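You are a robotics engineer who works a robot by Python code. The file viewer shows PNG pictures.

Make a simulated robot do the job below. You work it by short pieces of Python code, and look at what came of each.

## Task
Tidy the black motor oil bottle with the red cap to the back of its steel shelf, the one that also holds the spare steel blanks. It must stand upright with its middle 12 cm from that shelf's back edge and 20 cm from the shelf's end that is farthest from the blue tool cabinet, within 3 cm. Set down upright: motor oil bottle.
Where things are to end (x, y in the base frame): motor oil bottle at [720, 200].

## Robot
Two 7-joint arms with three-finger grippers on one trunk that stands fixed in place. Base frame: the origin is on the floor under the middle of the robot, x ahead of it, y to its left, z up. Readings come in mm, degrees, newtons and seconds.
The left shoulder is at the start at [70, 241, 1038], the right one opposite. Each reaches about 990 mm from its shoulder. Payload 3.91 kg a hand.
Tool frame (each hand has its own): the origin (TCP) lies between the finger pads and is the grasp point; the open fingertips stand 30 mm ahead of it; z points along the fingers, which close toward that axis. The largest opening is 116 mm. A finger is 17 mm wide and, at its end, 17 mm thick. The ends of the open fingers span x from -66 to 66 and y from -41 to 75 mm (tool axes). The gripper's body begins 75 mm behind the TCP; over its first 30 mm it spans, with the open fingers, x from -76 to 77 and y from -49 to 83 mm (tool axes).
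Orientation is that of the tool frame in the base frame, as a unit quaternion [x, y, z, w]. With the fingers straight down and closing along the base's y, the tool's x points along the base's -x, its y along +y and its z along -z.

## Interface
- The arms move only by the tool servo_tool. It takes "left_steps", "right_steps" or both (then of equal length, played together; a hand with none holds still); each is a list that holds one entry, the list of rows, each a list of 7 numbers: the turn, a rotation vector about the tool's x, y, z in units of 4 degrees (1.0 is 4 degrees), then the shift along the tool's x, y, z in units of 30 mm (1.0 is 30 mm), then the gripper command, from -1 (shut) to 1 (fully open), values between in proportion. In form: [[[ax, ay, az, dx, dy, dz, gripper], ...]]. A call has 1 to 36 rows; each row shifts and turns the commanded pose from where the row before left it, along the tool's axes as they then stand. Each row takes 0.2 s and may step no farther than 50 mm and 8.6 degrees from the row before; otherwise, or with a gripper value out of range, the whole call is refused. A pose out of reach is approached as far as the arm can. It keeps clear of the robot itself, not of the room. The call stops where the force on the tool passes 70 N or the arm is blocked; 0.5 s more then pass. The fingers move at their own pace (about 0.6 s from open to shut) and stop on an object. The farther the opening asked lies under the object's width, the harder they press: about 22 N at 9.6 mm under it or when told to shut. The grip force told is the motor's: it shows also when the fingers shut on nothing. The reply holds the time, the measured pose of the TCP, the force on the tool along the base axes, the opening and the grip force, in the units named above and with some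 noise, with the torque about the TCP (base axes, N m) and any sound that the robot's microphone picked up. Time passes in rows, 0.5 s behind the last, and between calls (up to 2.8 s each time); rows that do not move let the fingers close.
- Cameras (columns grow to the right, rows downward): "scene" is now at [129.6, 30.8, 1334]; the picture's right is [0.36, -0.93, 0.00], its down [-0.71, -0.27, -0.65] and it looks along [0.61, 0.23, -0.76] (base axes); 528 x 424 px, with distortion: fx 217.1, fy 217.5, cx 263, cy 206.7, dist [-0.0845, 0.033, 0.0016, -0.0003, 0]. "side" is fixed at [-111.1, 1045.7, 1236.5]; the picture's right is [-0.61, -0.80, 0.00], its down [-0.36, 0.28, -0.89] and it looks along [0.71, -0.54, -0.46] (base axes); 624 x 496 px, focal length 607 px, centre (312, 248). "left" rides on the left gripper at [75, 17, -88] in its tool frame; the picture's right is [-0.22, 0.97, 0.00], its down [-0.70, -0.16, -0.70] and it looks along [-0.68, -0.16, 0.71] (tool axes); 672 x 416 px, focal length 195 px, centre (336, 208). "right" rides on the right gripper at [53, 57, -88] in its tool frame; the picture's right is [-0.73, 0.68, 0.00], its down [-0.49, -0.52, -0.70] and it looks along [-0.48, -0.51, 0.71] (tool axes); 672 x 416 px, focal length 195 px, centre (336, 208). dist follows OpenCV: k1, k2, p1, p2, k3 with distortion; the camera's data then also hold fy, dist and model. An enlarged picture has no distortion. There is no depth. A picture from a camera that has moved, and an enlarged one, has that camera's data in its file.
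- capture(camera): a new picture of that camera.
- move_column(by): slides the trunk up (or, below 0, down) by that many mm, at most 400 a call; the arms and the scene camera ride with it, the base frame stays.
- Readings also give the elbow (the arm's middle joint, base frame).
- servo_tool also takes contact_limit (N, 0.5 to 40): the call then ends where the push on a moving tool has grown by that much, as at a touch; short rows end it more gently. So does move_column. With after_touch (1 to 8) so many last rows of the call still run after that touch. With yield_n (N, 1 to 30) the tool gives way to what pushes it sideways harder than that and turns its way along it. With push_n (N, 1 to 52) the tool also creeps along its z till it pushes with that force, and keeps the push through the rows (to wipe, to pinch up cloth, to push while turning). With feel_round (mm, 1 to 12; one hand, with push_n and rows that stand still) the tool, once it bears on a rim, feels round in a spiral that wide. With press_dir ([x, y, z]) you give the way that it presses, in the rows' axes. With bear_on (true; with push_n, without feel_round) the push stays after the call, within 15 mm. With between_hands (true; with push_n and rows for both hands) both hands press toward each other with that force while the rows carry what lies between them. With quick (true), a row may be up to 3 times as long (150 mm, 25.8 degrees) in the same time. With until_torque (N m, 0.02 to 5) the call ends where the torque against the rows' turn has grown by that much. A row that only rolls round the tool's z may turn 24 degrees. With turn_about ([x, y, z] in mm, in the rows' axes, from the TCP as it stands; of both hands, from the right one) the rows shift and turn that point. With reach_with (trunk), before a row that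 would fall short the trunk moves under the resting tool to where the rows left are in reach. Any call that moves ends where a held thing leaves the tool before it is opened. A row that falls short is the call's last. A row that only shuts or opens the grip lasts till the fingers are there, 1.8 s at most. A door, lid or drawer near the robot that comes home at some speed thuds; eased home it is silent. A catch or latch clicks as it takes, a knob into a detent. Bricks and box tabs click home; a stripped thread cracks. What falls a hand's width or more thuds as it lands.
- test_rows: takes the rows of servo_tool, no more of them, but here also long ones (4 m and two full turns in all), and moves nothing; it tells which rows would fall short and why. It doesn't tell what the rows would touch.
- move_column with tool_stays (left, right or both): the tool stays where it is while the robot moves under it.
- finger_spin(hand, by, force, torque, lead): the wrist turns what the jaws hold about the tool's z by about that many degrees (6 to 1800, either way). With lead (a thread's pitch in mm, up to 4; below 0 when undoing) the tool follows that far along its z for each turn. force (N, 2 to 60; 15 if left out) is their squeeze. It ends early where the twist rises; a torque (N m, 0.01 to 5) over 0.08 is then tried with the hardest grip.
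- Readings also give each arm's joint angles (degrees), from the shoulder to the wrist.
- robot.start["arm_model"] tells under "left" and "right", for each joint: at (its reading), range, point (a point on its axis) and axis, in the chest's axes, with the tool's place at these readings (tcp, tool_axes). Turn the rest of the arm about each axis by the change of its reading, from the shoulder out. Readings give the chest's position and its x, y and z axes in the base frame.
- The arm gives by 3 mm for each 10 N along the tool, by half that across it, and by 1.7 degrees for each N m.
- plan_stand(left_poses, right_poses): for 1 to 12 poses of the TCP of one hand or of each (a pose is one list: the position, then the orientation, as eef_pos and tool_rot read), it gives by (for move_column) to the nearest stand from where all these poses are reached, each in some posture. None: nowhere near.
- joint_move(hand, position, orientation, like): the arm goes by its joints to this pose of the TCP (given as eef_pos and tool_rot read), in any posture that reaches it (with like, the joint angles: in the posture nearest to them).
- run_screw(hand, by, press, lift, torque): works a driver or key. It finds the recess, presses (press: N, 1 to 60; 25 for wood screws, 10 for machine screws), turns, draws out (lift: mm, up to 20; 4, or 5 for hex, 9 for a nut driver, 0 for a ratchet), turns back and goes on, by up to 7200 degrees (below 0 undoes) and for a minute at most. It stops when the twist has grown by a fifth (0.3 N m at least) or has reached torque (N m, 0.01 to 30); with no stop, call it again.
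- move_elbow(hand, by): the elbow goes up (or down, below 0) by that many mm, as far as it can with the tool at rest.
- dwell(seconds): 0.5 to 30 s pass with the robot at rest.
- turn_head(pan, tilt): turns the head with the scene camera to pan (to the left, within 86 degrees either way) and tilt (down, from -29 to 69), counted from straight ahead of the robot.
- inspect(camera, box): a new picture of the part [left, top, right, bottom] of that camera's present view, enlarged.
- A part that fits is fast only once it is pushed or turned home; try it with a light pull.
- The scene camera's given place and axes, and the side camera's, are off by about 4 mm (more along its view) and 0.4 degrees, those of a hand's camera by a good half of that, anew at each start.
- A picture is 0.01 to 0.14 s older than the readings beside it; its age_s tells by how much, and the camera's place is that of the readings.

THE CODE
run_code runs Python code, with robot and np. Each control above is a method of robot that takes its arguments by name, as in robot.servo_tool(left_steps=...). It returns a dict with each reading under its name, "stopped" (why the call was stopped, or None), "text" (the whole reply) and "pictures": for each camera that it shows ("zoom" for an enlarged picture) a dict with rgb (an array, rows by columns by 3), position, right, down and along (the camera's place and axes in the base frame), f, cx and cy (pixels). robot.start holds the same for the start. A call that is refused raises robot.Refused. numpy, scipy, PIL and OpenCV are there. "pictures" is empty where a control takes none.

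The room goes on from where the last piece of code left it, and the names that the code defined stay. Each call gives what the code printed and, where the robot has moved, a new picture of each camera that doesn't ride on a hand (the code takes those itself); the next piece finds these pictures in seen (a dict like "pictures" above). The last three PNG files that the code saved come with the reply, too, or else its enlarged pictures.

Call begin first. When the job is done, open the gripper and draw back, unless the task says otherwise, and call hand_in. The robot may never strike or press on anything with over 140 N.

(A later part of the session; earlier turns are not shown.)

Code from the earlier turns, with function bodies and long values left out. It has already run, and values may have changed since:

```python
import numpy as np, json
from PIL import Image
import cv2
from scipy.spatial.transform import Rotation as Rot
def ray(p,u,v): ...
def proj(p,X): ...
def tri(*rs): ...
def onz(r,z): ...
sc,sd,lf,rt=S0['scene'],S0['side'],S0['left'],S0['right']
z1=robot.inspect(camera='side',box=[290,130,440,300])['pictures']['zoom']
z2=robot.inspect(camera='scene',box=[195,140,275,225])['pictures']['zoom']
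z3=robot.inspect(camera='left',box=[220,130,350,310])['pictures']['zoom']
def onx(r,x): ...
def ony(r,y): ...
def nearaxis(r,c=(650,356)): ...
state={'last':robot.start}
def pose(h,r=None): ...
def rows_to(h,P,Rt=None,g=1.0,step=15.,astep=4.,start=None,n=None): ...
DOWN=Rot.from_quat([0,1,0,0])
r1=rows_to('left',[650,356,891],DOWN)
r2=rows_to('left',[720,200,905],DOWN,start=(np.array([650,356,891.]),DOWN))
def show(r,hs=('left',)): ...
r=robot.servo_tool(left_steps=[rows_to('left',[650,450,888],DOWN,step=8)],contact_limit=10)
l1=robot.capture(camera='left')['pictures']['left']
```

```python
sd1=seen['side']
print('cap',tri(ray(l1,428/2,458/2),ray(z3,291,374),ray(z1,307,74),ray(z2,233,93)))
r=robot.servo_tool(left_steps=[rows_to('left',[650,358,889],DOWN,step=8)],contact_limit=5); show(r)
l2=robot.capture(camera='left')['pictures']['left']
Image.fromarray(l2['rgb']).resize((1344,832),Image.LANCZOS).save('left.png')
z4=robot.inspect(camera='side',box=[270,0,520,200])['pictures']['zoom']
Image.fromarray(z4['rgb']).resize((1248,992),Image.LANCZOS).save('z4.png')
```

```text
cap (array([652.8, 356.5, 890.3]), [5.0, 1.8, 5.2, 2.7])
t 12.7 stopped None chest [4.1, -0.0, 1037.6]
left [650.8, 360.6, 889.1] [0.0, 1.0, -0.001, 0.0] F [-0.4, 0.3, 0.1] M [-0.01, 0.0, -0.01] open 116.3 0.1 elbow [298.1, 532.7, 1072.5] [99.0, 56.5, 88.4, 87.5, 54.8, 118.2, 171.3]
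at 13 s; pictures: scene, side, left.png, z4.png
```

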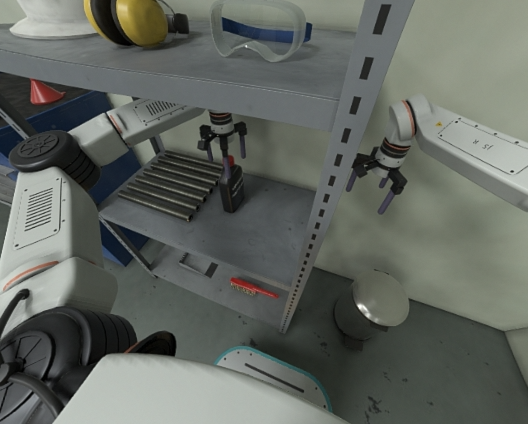

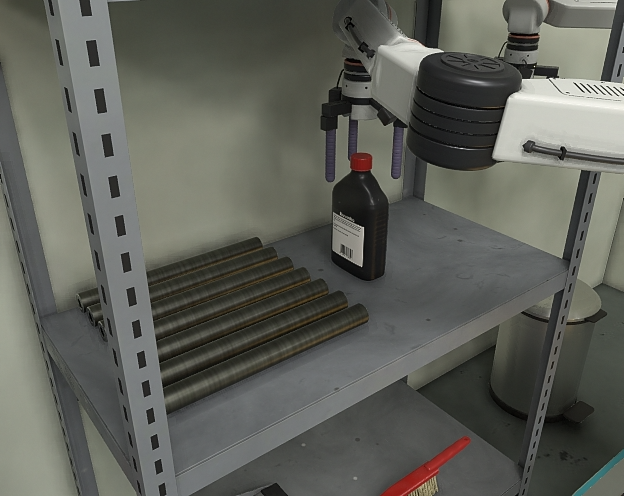

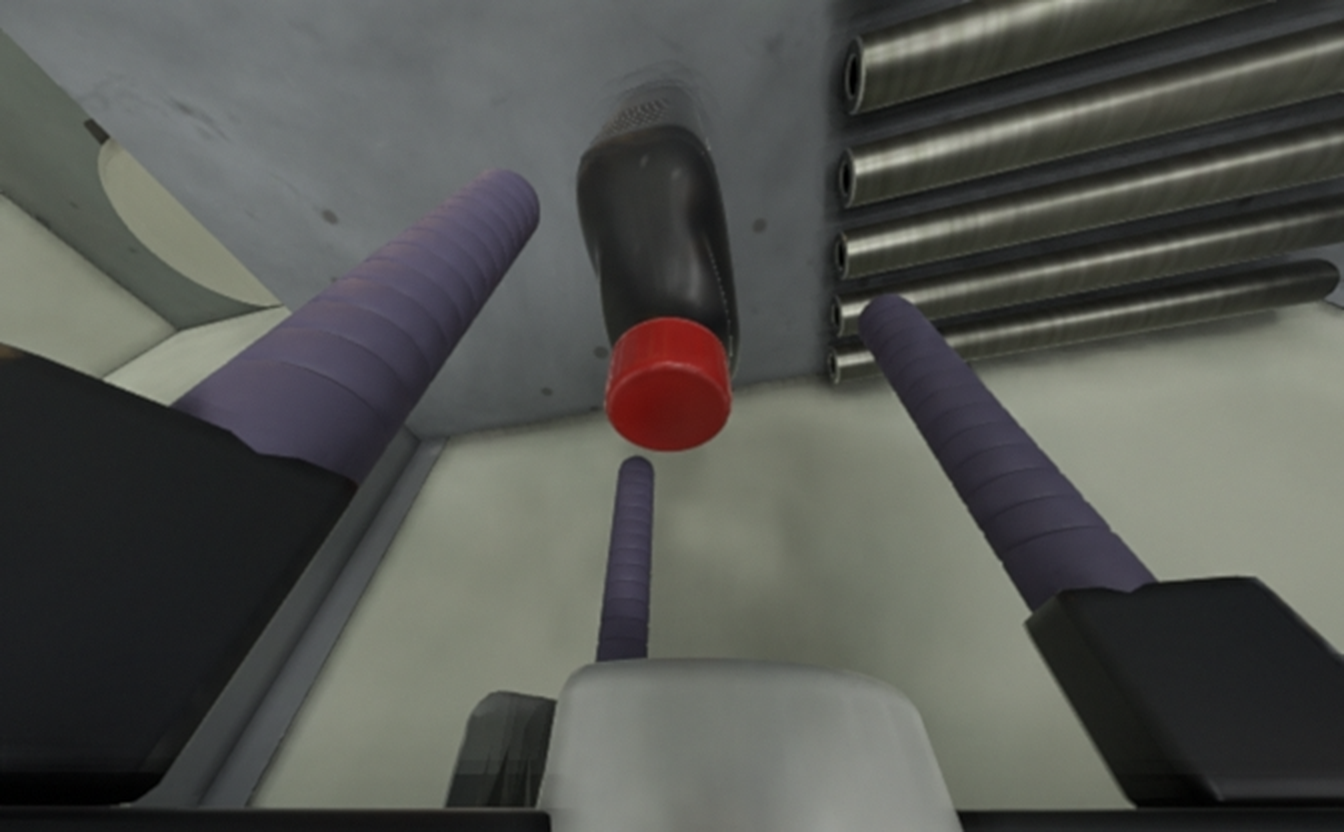

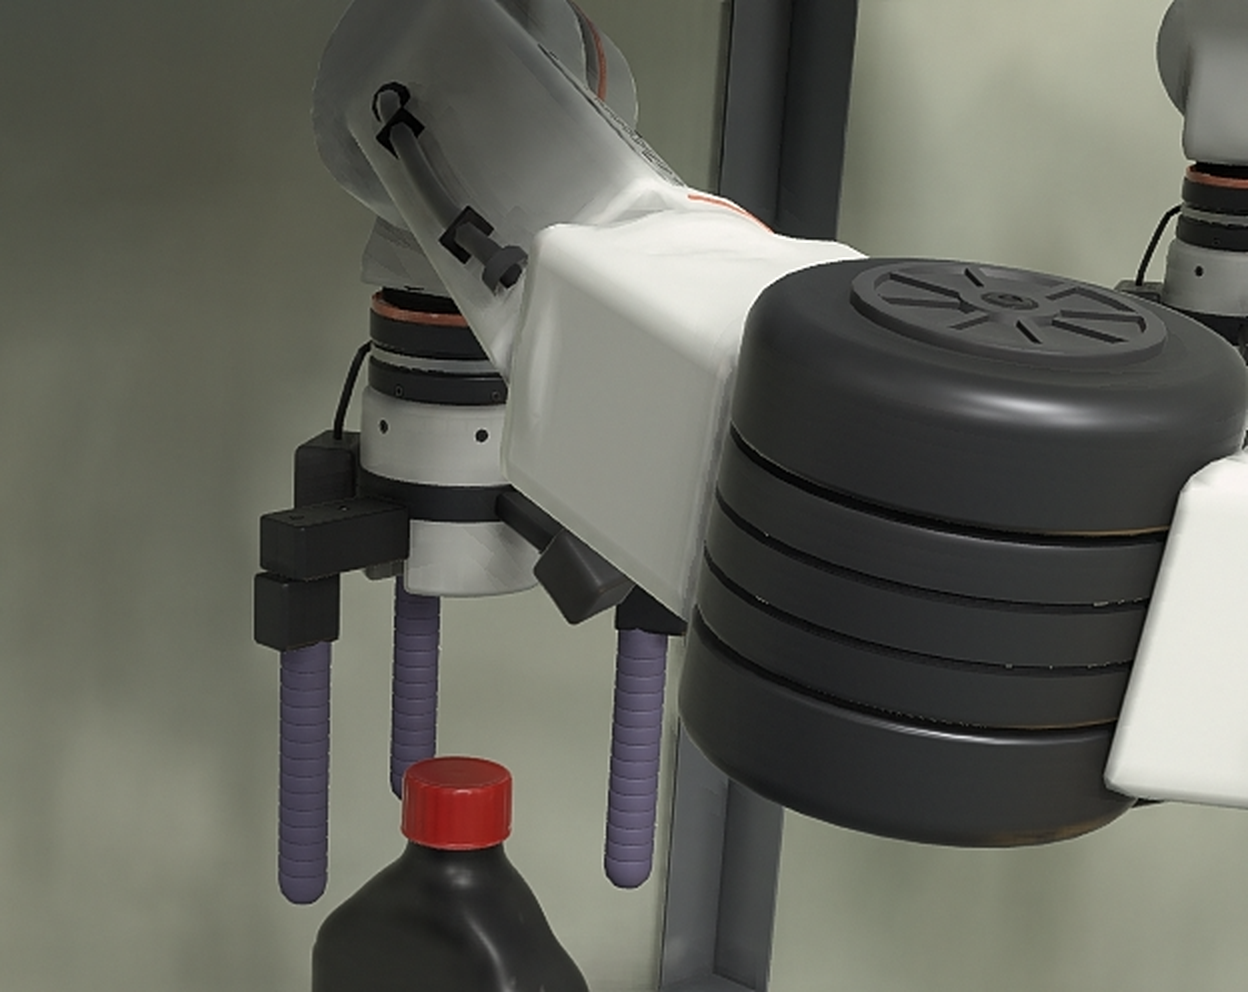

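```python
print('cap',tri(ray(l2,668/2,402/2),ray(l1,428/2,458/2),ray(z3,291,374)),tri(ray(l2,668/2,402/2),ray(z1,307,74),ray(z2,233,93)), onz(ray(l2,668/2,402/2),890))
RG=Rot.from_euler('z',-60,degrees=True)*DOWN
rows=rows_to('left',[651,358,889],RG,astep=4)
r2=rows_to('left',[720,200,902],RG,start=(np.array([651,358,889.]),RG))
print(robot.test_rows(left_steps=[rows+r2])['text'])
r=robot.servo_tool(left_steps=[rows],contact_limit=5); show(r)
l3=robot.capture(camera='left')['pictures']['left']
Image.fromarray(l3['rgb']).resize((1344,832),Image.LANCZOS).save('left.png')
print(proj(l3,r['left_eef_pos'])*2)
```

```text
cap (array([655.7, 357.3, 889.5]), [2.2, 2.2, 1.5]) (array([648.6, 355.9, 891.6]), [3.0, 1.9, 1.4]) [652.4 357.6 890. ]
every row is in reach
t 16.2 stopped None chest [3.9, 1.2, 1036.1]
left [650.4, 357.4, 888.7] [0.5, 0.866, 0.001, -0.004] F [-0.1, 0.8, 1.2] M [0.01, -0.02, 0.0] open 116.3 0.1 elbow [296.3, 532.1, 1086.9] [103.8, 56.0, 82.0, 87.8, 59.0, 115.1, 113.3]
[672.51761971 392.50147152]
at 16 s; pictures: scene, side, left.png
```

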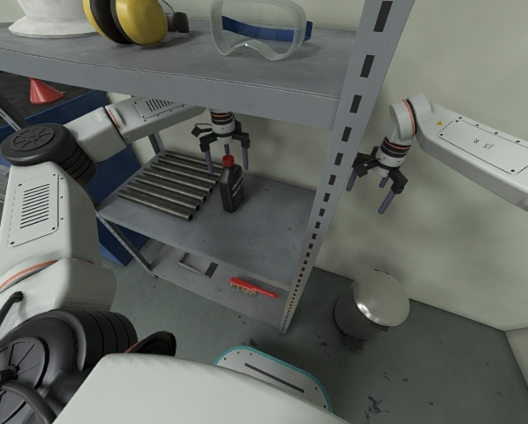

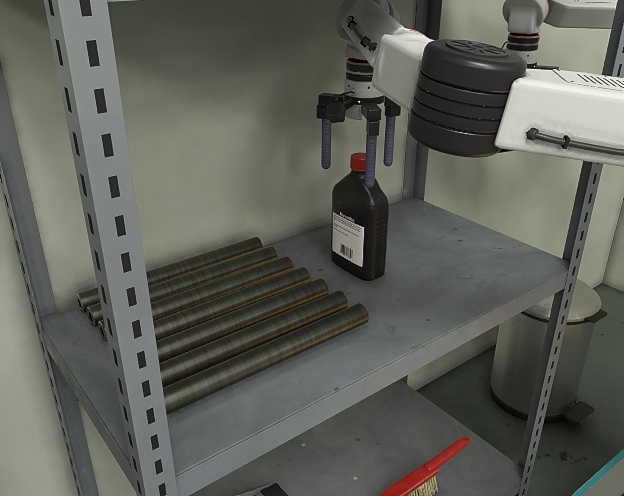

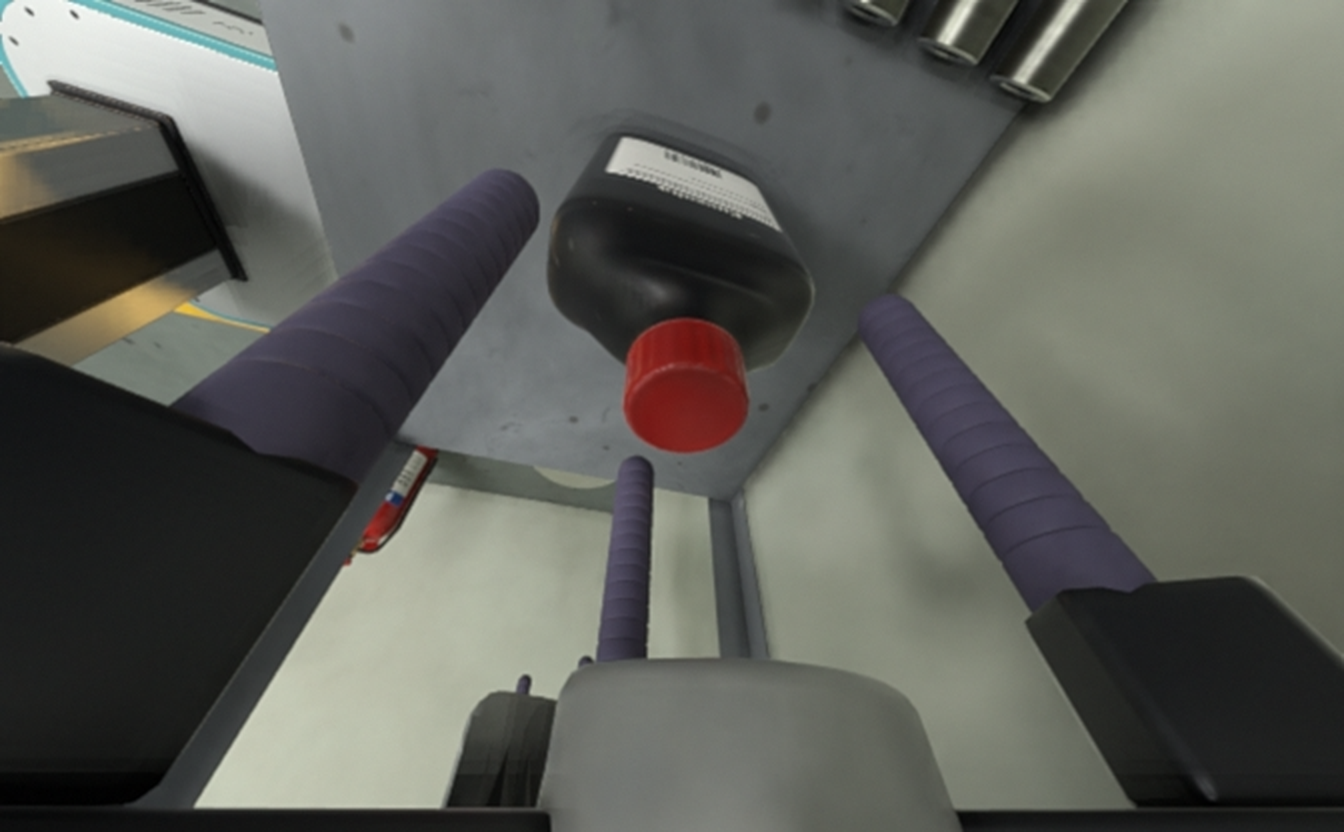

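```python
print('cap',tri(ray(l3,686/2,404/2),ray(l2,668/2,402/2)),tri(ray(l3,686/2,404/2),ray(l2,668/2,402/2),ray(l1,428/2,458/2),ray(z3,291,374)), onz(ray(l3,686/2,404/2),890))
print('shelf back',[onz(ray(l3,q[0]/2,q[1]/2),662) for q in [(1025,108),(900,275),(800,405),(735,497)]])
print('shelf end',[onz(ray(l3,q[0]/2,q[1]/2),662) for q in [(440,449),(560,470),(705,496)]])
print('shelf front',[onz(ray(l3,q[0]/2,q[1]/2),662) for q in [(262,0),(335,275)]])
r=robot.move_elbow(hand='left',by=-25); show(r)
g=lambda w: w/116*2-1
rows=rows_to('left',[653,356.5,887],RG,n=2)+[[0,0,0,0,0,0,g(w)] for w in (95,75,58,58)]
r=robot.servo_tool(left_steps=[rows]); show(r)
l4=robot.capture(camera='left')['pictures']['left']
Image.fromarray(l4['rgb']).resize((1344,832),Image.LANCZOS).save('left.png')
z4=robot.inspect(camera='side',box=[300,100,425,200])['pictures']['zoom']
Image.fromarray(z4['rgb']).save('z4.png')
z5=robot.inspect(camera='scene',box=[185,115,275,195])['pictures']['zoom']
Image.fromarray(z5['rgb']).save('z5.png')
```

```text
cap (array([654.2, 356.7, 889.8]), [1.4, 1.4]) (array([655.2, 357.2, 890.2]), [1.4, 2.2, 2.6, 0.9]) [655.3 355.3 890. ]
shelf back [array([851.7, 464.8, 662. ]), array([850.4, 349.9, 662. ]), array([845.8, 195.2, 662. ]), array([848. ,  12.4, 662. ])]
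shelf end [array([4.614e+02, 3.000e-01, 6.620e+02]), array([606.4,   1.7, 662. ]), array([806.9,   2.2, 662. ])]
shelf front [array([406.2, 377.8, 662. ]), array([400.4, 211.8, 662. ])]
t 17.4 stopped None chest [4.2, 0.3, 1040.7]
left [650.6, 357.6, 888.9] [0.5, 0.866, 0.001, -0.002] F [0.3, 0.0, 0.5] M [0.01, 0.01, 0.0] open 116.3 0.1 elbow [301.4, 530.1, 1068.4] [95.9, 56.3, 92.2, 88.0, 51.6, 120.3, 110.9]
t 19.5 stopped None chest [4.2, 0.3, 1040.7]
left [653.8, 355.7, 886.4] [0.499, 0.867, 0.002, -0.001] F [-0.2, -0.3, 0.9] M [0.01, 0.0, -0.03] open 58.1 0.0 elbow [302.7, 529.7, 1067.8] [95.7, 56.0, 92.3, 87.7, 51.7, 119.8, 111.3]
at 20 s; pictures: scene, side, left.png, z4.png, z5.png
```

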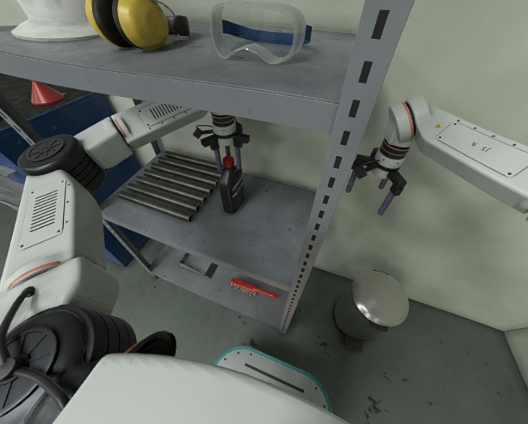

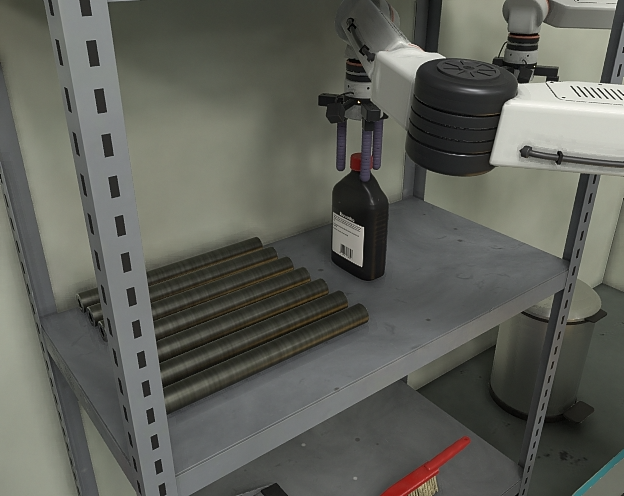

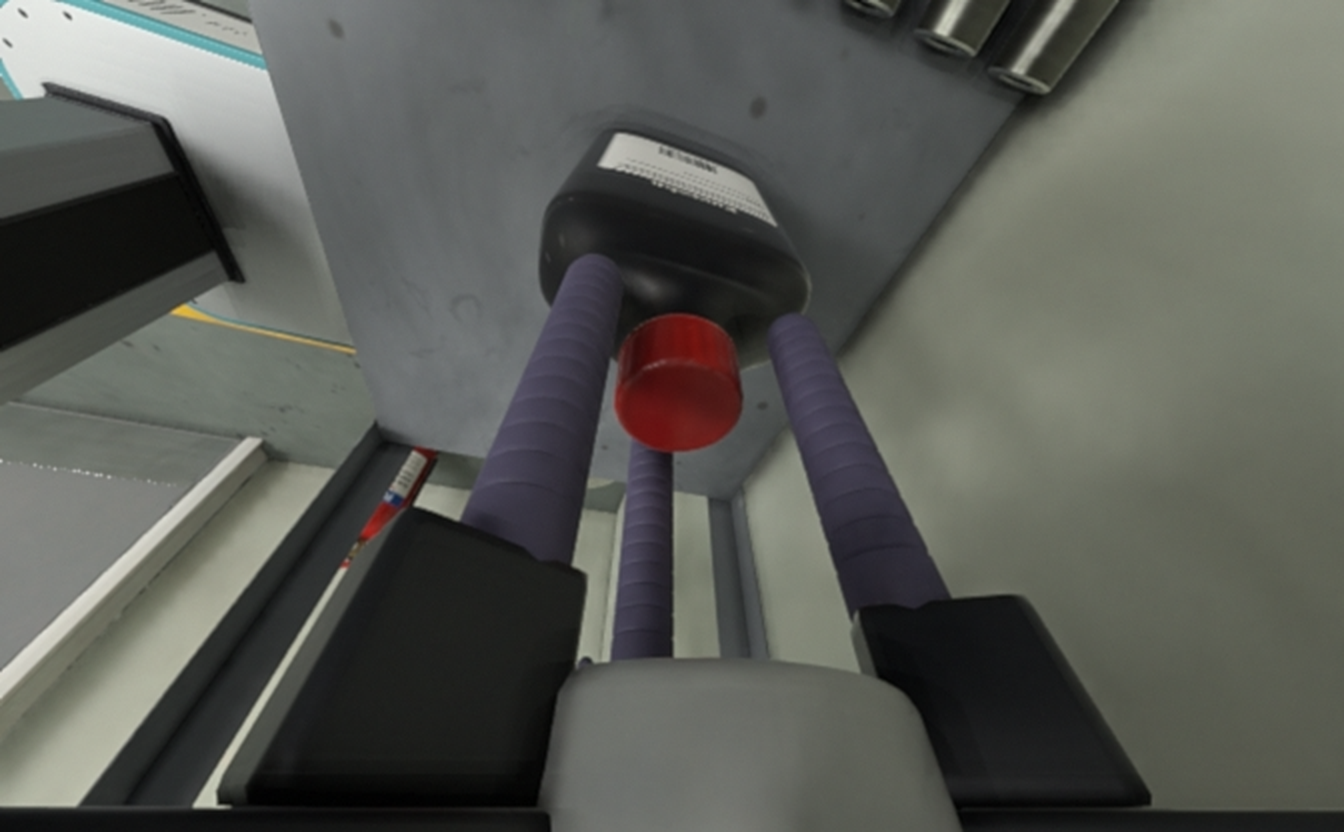

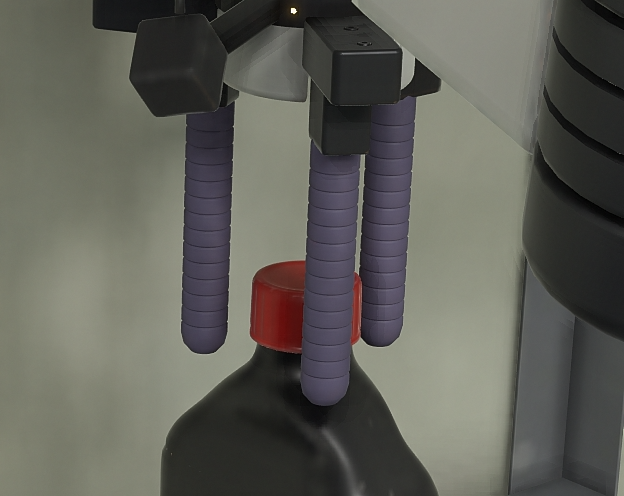

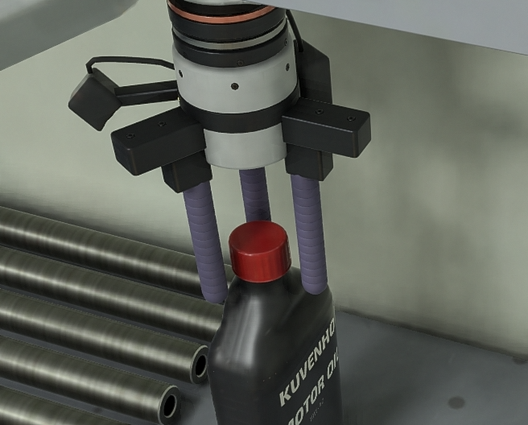

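```python
rows=[[0,0,0,0,0,0,g(w)] for w in (50,45,41,37,32,26,15)]+[[0,0,0,0,0,0,-1]]*3
r=robot.servo_tool(left_steps=[rows]); show(r)
pg,Rg=pose('left')
if 33<r['left_opening']<44 and not r['stopped']:
    rows=[[0,0,0,0,0,-2/30,-1]]*7+[[0,0,0,0,0,0,-1]]*3
    r=robot.servo_tool(left_steps=[rows]); show(r)
l5=robot.capture(camera='left')['pictures']['left']
Image.fromarray(l5['rgb']).resize((1344,832),Image.LANCZOS).save('left.png')
z4=robot.inspect(camera='side',box=[290,130,440,300])['pictures']['zoom']
Image.fromarray(z4['rgb']).save('z4.png')
```

```text
t 31.9 stopped None chest [4.1, 0.3, 1040.7]
left [654.0, 355.7, 886.4] [0.499, 0.866, 0.004, -0.004] F [-0.4, 1.1, 0.7] M [0.31, 0.23, -0.06] open 38.3 22.0 elbow [304.7, 528.2, 1068.2] [95.9, 55.8, 91.9, 87.6, 51.4, 120.1, 111.0]
t 34.2 stopped None chest [4.1, 0.3, 1040.7]
left [651.5, 353.7, 901.5] [0.499, 0.867, 0.002, 0.003] F [0.9, 0.2, -0.7] M [-0.01, -0.01, 0.01] open 42.7 0.0 elbow [299.1, 533.2, 1071.8] [97.2, 56.1, 92.2, 87.8, 51.9, 120.9, 110.6]
at 35 s; pictures: scene, side, left.png, z4.png
```

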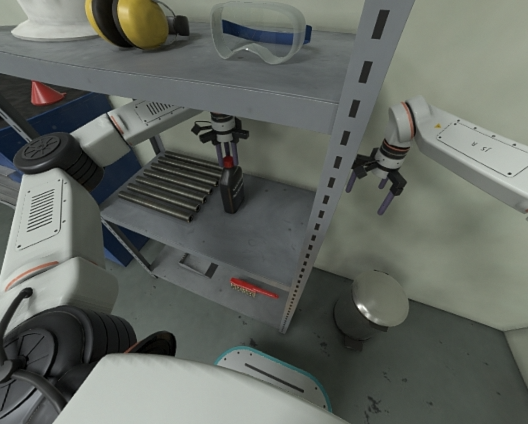

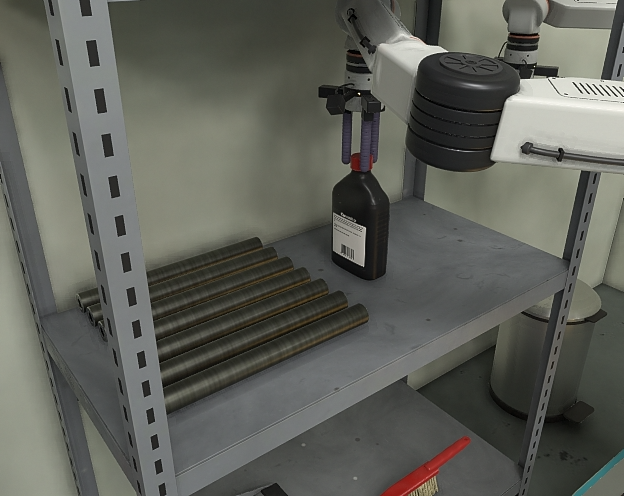

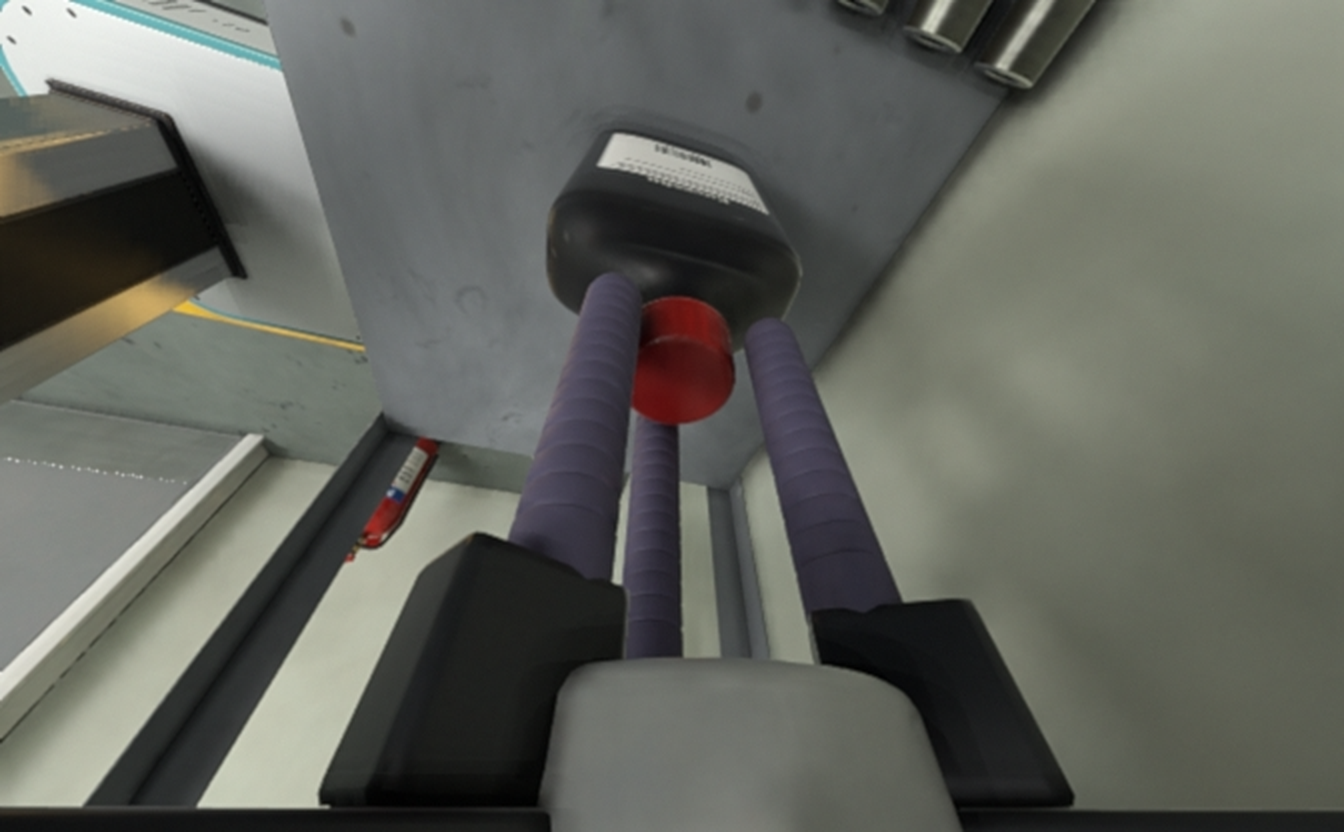

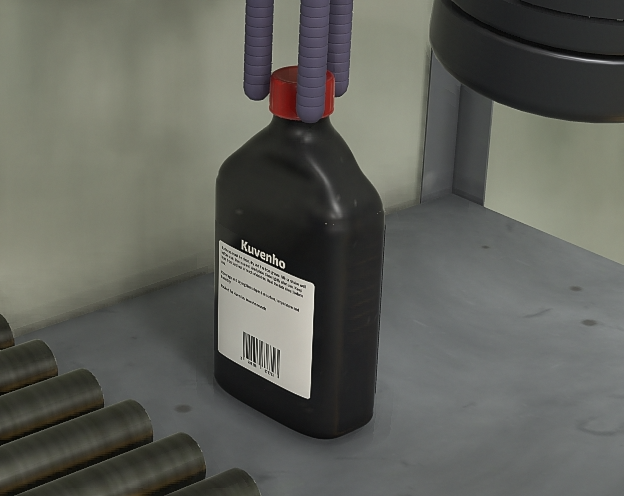

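```python
print(rows)
print(r['text'])
r=robot.dwell(seconds=1.0); show(r); print(r['text'])
```

```text
[[0, 0, 0, 0, 0, -0.06666666666666667, -1], [0, 0, 0, 0, 0, -0.06666666666666667, -1], [0, 0, 0, 0, 0, -0.06666666666666667, -1], [0, 0, 0, 0, 0, -0.06666666666666667, -1], [0, 0, 0, 0, 0, -0.06666666666666667, -1], [0, 0, 0, 0, 0, -0.06666666666666667, -1], [0, 0, 0, 0, 0, -0.06666666666666667, -1], [0, 0, 0, 0, 0, 0, -1], [0, 0, 0, 0, 0, 0, -1], [0, 0, 0, 0, 0, 0, -1]]
clock: 34.2
left_eef_pos: [651.5, 353.7, 901.5]
left_tool_rot: [0.499, 0.867, 0.002, 0.003]
left_ft_force: [0.9, 0.2, -0.7]
left_mean force: [0.1, -0.32, 0.38]
left_moment: [-0.01, -0.01, 0.01]
left_opening: 42.7
left_finger_force: 0.0
left_joint angles: [97.2, 56.1, 92.2, 87.8, 51.9, 120.9, 110.6]
left_elbow: [299.1, 533.2, 1071.8]
right_eef_pos: [678.8, -112.2, 886.5]
right_tool_rot: [0.0, 1.0, -0.001, -0.001]
right_ft_force: [-0.5, 0.0, -1.1]
right_mean force: [0.0, -0.07, 0.15]
right_moment: [0.0, 0.04, 0.01]
right_opening: 115.9
right_finger_force: 0.0
right_joint angles: [100.0, 29.6, 85.4, 80.7, 61.9, 111.9, -165.5]
right_elbow: [401.7, -393.4, 1098.9]
left joints allow a turn about the tool's z of: [290.0, -90.0]
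trunk travel left (down, up): [-575.0, 265.0]
chest position: [4.1, 0.3, 1040.7]
chest axes: [[1.0, 0.0, -0.0047], [0.0, 1.0, -0.0009], [0.0047, 0.0009, 1.0]]
head pan, tilt: [21.0, 48.9]
t 38.1 stopped None chest [4.3, 0.3, 1040.7]
left [652.8, 354.2, 901.6] [0.5, 0.866, 0.002, 0.004] F [-0.7, -1.1, -2.1] M [-0.28, -0.22, -0.05] open 38.8 21.8 elbow [301.2, 529.6, 1068.2] [97.2, 56.1, 92.2, 87.7, 52.0, 120.8, 110.5]
clock: 38.1
left_eef_pos: [652.8, 354.2, 901.6]
left_tool_rot: [0.5, 0.866, 0.002, 0.004]
left_ft_force: [-0.7, -1.1, -2.1]
left_mean force: [-0.33, -1.22, -2.19]
left_moment: [-0.28, -0.22, -0.05]
left_opening: 38.8
left_finger_force: 21.8
left_joint angles: [97.2, 56.1, 92.2, 87.7, 52.0, 120.8, 110.5]
left_elbow: [301.2, 529.6, 1068.2]
right_eef_pos: [679.0, -112.2, 886.6]
right_tool_rot: [0.0, 1.0, -0.001, -0.001]
right_ft_force: [0.1, 1.2, -0.5]
right_mean force: [0.32, 0.01, -0.23]
right_moment: [-0.02, 0.01, 0.01]
right_opening: 115.9
right_finger_force: 0.0
right_joint angles: [100.0, 29.6, 85.4, 80.7, 61.9, 111.9, -165.5]
right_elbow: [401.7, -393.4, 1098.9]
trunk travel left (down, up): [-575.0, 265.0]
chest position: [4.3, 0.3, 1040.7]
chest axes: [[1.0, 0.0, -0.0049], [0.0, 1.0, -0.0009], [0.0049, 0.0009, 1.0]]
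head pan, tilt: [21.0, 48.9]
at 38 s; pictures: scene, side
```

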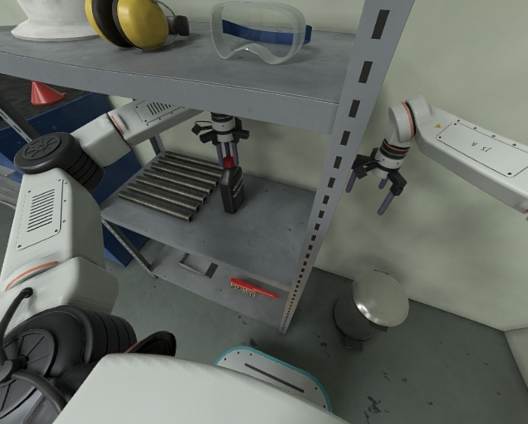

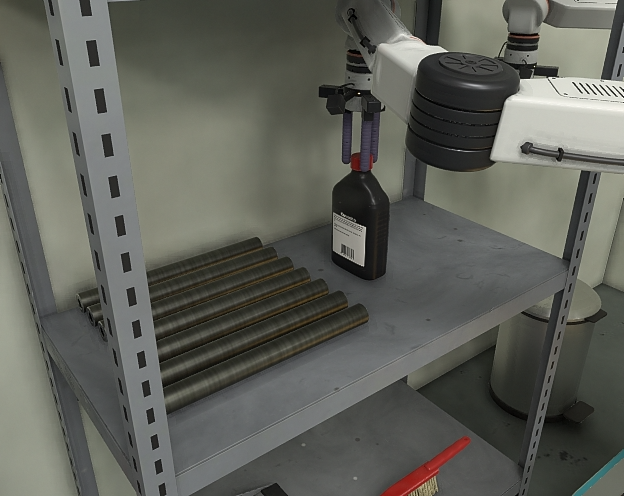

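```python
r=robot.servo_tool(left_steps=[[[0,0,0,0,0,0,g(60)]]*2]); show(r)
l6=robot.capture(camera='left')['pictures']['left']
def capmask(p):
    a=p['rgb'].astype(int); m=((a[...,0]>60)&(a[...,0]>2.2*a[...,1])&(a[...,0]>2.2*a[...,2])).astype(np.uint8)
    n,lab,st,cen=cv2.connectedComponentsWithStats(m); i=1+np.argmax(st[1:,4]); return st[i],cen[i]
for p in (l4,l6):
    st,c=capmask(p); print(st,c,onz(ray(p,*c),881))
Image.fromarray(l6['rgb']).resize((1344,832),Image.LANCZOS).save('left.png')
```

```text
t 41.3 stopped None chest [4.2, 0.4, 1040.7]
left [652.5, 355.0, 900.7] [0.5, 0.866, 0.002, 0.002] F [-0.8, -0.3, -0.3] M [0.0, 0.0, 0.02] open 59.9 0.1 elbow [301.2, 529.6, 1068.2] [97.3, 56.0, 92.0, 87.6, 51.8, 121.1, 110.3]
[ 308  157   61   69 3153] [339.8579131 192.6466857] [655.6 354.3 881. ]
[ 310  148   55   64 2734] [337.30065838 180.22713972] [655.8 351.3 881. ]
at 41 s; pictures: scene, side, left.png
```

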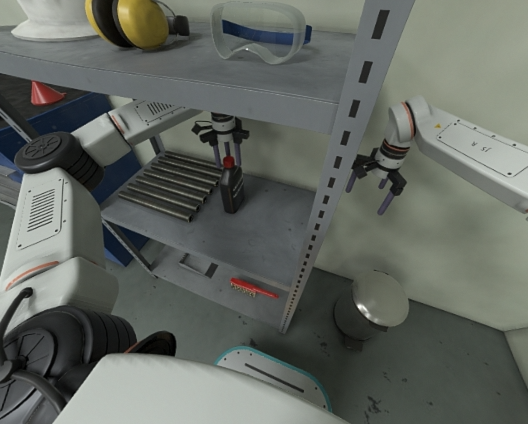

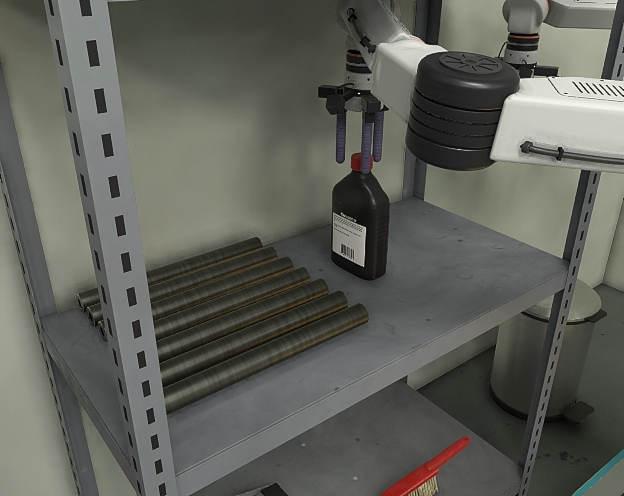

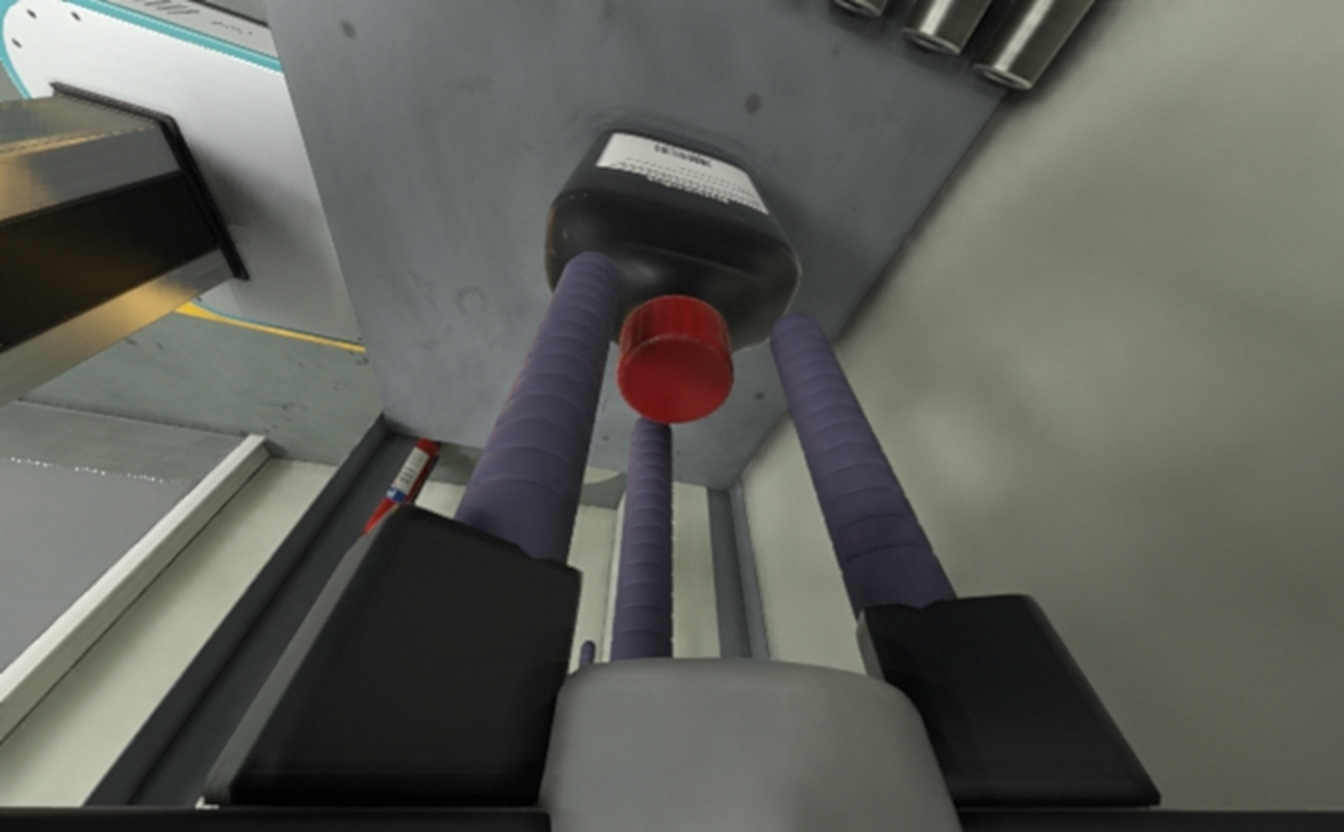

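```python
r=robot.servo_tool(left_steps=[rows_to('left',[653.5,353.8,886],RG,g=g(60),step=3)],contact_limit=5); show(r)
r=robot.servo_tool(left_steps=[[[0,0,0,0,0,0,g(46)],[0,0,0,0,0,0,-1]]]); show(r)
r=robot.dwell(seconds=1.0); show(r); print(r['left_mean force'])
pg,Rg=pose('left')
for i in range(3):
    if not(35<r['left_opening']<41 and r['left_finger_force']>15) or r['stopped']: break
    r=robot.servo_tool(left_steps=[[[0,0,0,0,0,-1/30,-1]]*4+[[0,0,0,0,0,0,-1]]*3]); show(r); print(r.get('left_mean force'))
l5=robot.capture(camera='left')['pictures']['left']
Image.fromarray(l5['rgb']).resize((1344,832),Image.LANCZOS).save('left.png')
z4=robot.inspect(camera='side',box=[290,130,440,300])['pictures']['zoom']
Image.fromarray(z4['rgb']).save('z4.png')
```

```text
t 42.7 stopped None chest [5.7, 0.4, 1031.3]
left [653.1, 354.8, 885.7] [0.5, 0.866, -0.002, -0.002] F [0.1, 0.2, 0.3] M [0.0, -0.01, -0.01] open 59.9 0.1 elbow [302.0, 525.1, 1061.2] [97.3, 55.7, 91.2, 87.1, 52.6, 120.5, 110.5]
t 48.4 stopped None chest [6.0, 0.6, 1031.3]
left [652.8, 354.0, 885.7] [0.499, 0.866, 0.001, -0.003] F [-0.1, -0.4, -3.0] M [0.16, 0.06, -0.06] open 38.7 22.1 elbow [304.8, 527.7, 1060.9] [97.4, 55.7, 91.1, 87.4, 52.3, 120.6, 110.7]
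t 49.5 stopped None chest [6.0, 0.6, 1031.3]
left [652.8, 353.9, 885.7] [0.499, 0.866, 0.001, -0.004] F [-0.8, 1.3, -2.5] M [0.27, 0.11, -0.05] open 38.7 21.7 elbow [305.4, 526.8, 1062.6] [97.4, 55.7, 91.0, 87.3, 52.3, 120.7, 110.6]
[-0.11, 0.55, -1.91]
t 51.1 stopped None chest [5.6, 2.3, 1031.3]
left [653.8, 355.8, 887.8] [0.5, 0.866, -0.001, -0.001] F [-0.1, -0.3, -8.1] M [0.02, 0.03, 0.03] open 38.7 22.3 elbow [303.2, 529.8, 1064.5] [97.5, 55.8, 91.2, 87.2, 52.6, 120.6, 110.5]
[-0.22, -0.06, -8.58]
t 52.6 stopped None chest [5.6, 2.3, 1031.4]
left [653.2, 355.6, 891.4] [0.5, 0.866, -0.001, -0.001] F [-0.1, 0.2, -9.0] M [-0.03, 0.0, 0.0] open 38.7 22.6 elbow [306.0, 527.1, 1065.4] [98.0, 55.6, 91.1, 86.9, 52.5, 121.1, 110.1]
[0.0, 0.27, -8.5]
t 54.2 stopped None chest [5.6, 2.2, 1031.4]
left [654.8, 352.4, 897.1] [0.5, 0.866, -0.001, -0.001] F [-0.6, -0.1, -8.1] M [0.04, -0.03, 0.0] open 38.7 22.5 elbow [302.7, 528.1, 1065.2] [98.6, 55.5, 90.9, 86.9, 52.5, 121.7, 109.9]
[-0.21, 0.1, -8.25]
at 55 s; pictures: scene, side, left.png, z4.png
```

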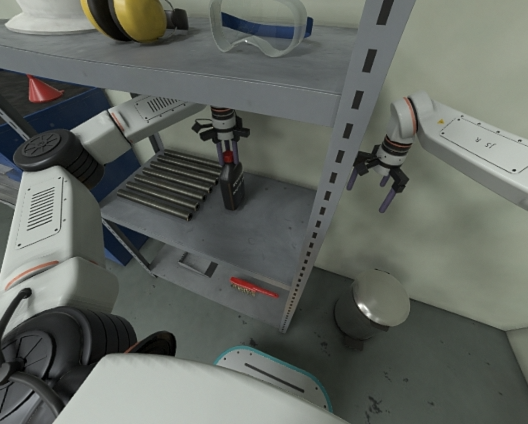

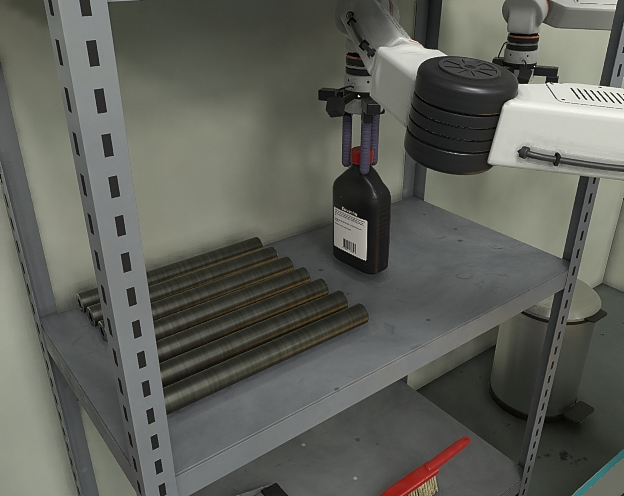

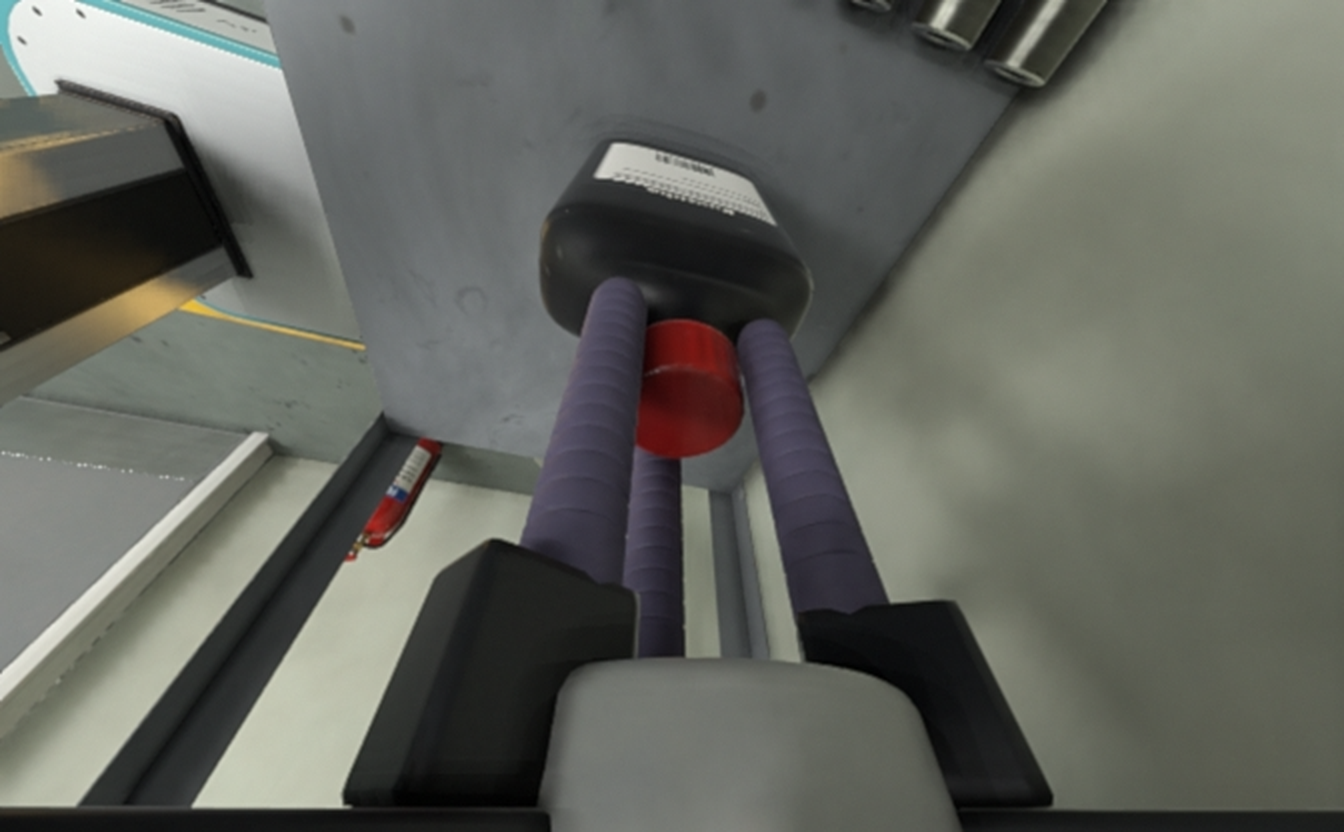

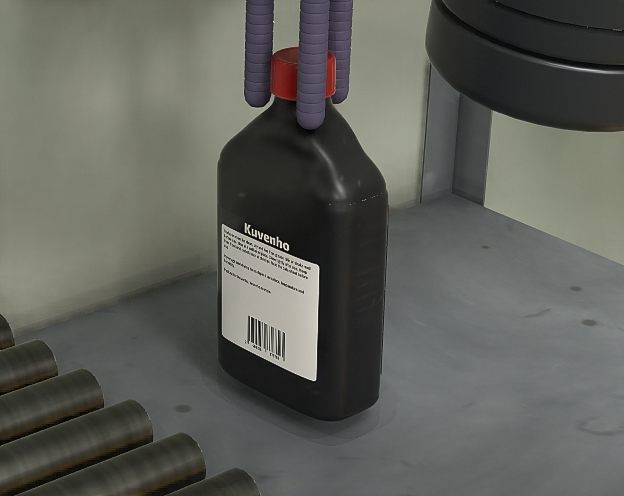

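```python
p0,_=pose('left'); T=np.array([720,200,897.])
for k in range(1,5):
    P=p0+(T-p0)*k/4
    rows=rows_to('left',P,RG,g=-1,step=4)+[[0,0,0,0,0,0,-1]]*2
    r=robot.servo_tool(left_steps=[rows],contact_limit=8); show(r); print(r.get('left_mean force'))
    if r['stopped'] or not(35<r['left_opening']<41 and r['left_finger_force']>15) or r['left_ft_force'][2]>-5.5 or r['left_elbow'][2]>1105:
        print('HALT',r['text']); break
l7=robot.capture(camera='left')['pictures']['left']
Image.fromarray(l7['rgb']).resize((1344,832),Image.LANCZOS).save('left.png')
z5=robot.inspect(camera='scene',box=[220,120,340,240])['pictures']['zoom']
Image.fromarray(z5['rgb']).save('z5.png')
```

```text
t 59.9 stopped None chest [5.7, 2.1, 1031.4]
left [670.6, 316.8, 895.1] [0.5, 0.866, -0.001, -0.001] F [-0.4, -0.5, -8.0] M [0.02, -0.03, 0.0] open 38.7 22.0 elbow [327.5, 506.3, 1070.1] [98.0, 50.4, 91.3, 84.2, 52.7, 121.1, 112.6]
[0.26, 0.09, -8.2]
t 62.8 stopped None chest [5.8, 1.9, 1031.4]
left [688.5, 275.9, 897.2] [0.499, 0.867, 0.002, 0.0] F [0.2, 0.2, -2.3] M [0.04, 0.0, 0.02] open 38.7 21.9 elbow [350.8, 478.7, 1072.0] [97.8, 44.9, 91.6, 81.2, 52.6, 120.7, 115.4]
[0.05, 0.18, -2.56]
HALT clock: 62.8
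left_eef_pos: [688.5, 275.9, 897.2]
left_tool_rot: [0.499, 0.867, 0.002, 0.0]
left_ft_force: [0.2, 0.2, -2.3]
left_mean force: [0.05, 0.18, -2.56]
left_moment: [0.04, 0.0, 0.02]
left_opening: 38.7
left_finger_force: 21.9
left_joint angles: [97.8, 44.9, 91.6, 81.2, 52.6, 120.7, 115.4]
left_elbow: [350.8, 478.7, 1072.0]
right_eef_pos: [678.3, -112.3, 886.2]
right_tool_rot: [0.0, 1.0, -0.001, -0.002]
right_ft_force: [0.0, 0.3, -0.5]
right_mean force: [-0.03, 0.33, 0.01]
right_moment: [0.0, -0.01, -0.02]
right_opening: 115.9
right_finger_force: 0.1
right_joint angles: [101.0, 29.5, 85.4, 80.6, 62.2, 112.8, -166.1]
right_elbow: [400.4, -395.7, 1095.6]
left joints allow a turn about the tool's z of: [290.0, -90.0]
trunk travel left (down, up): [-568.0, 272.0]
chest position: [5.8, 1.9, 1031.4]
chest axes: [[1.0, 0.0, -0.0058], [0.0, 1.0, -0.001], [0.0058, 0.001, 1.0]]
head pan, tilt: [21.0, 48.9]
at 63 s; pictures: scene, side, left.png, z5.png
```

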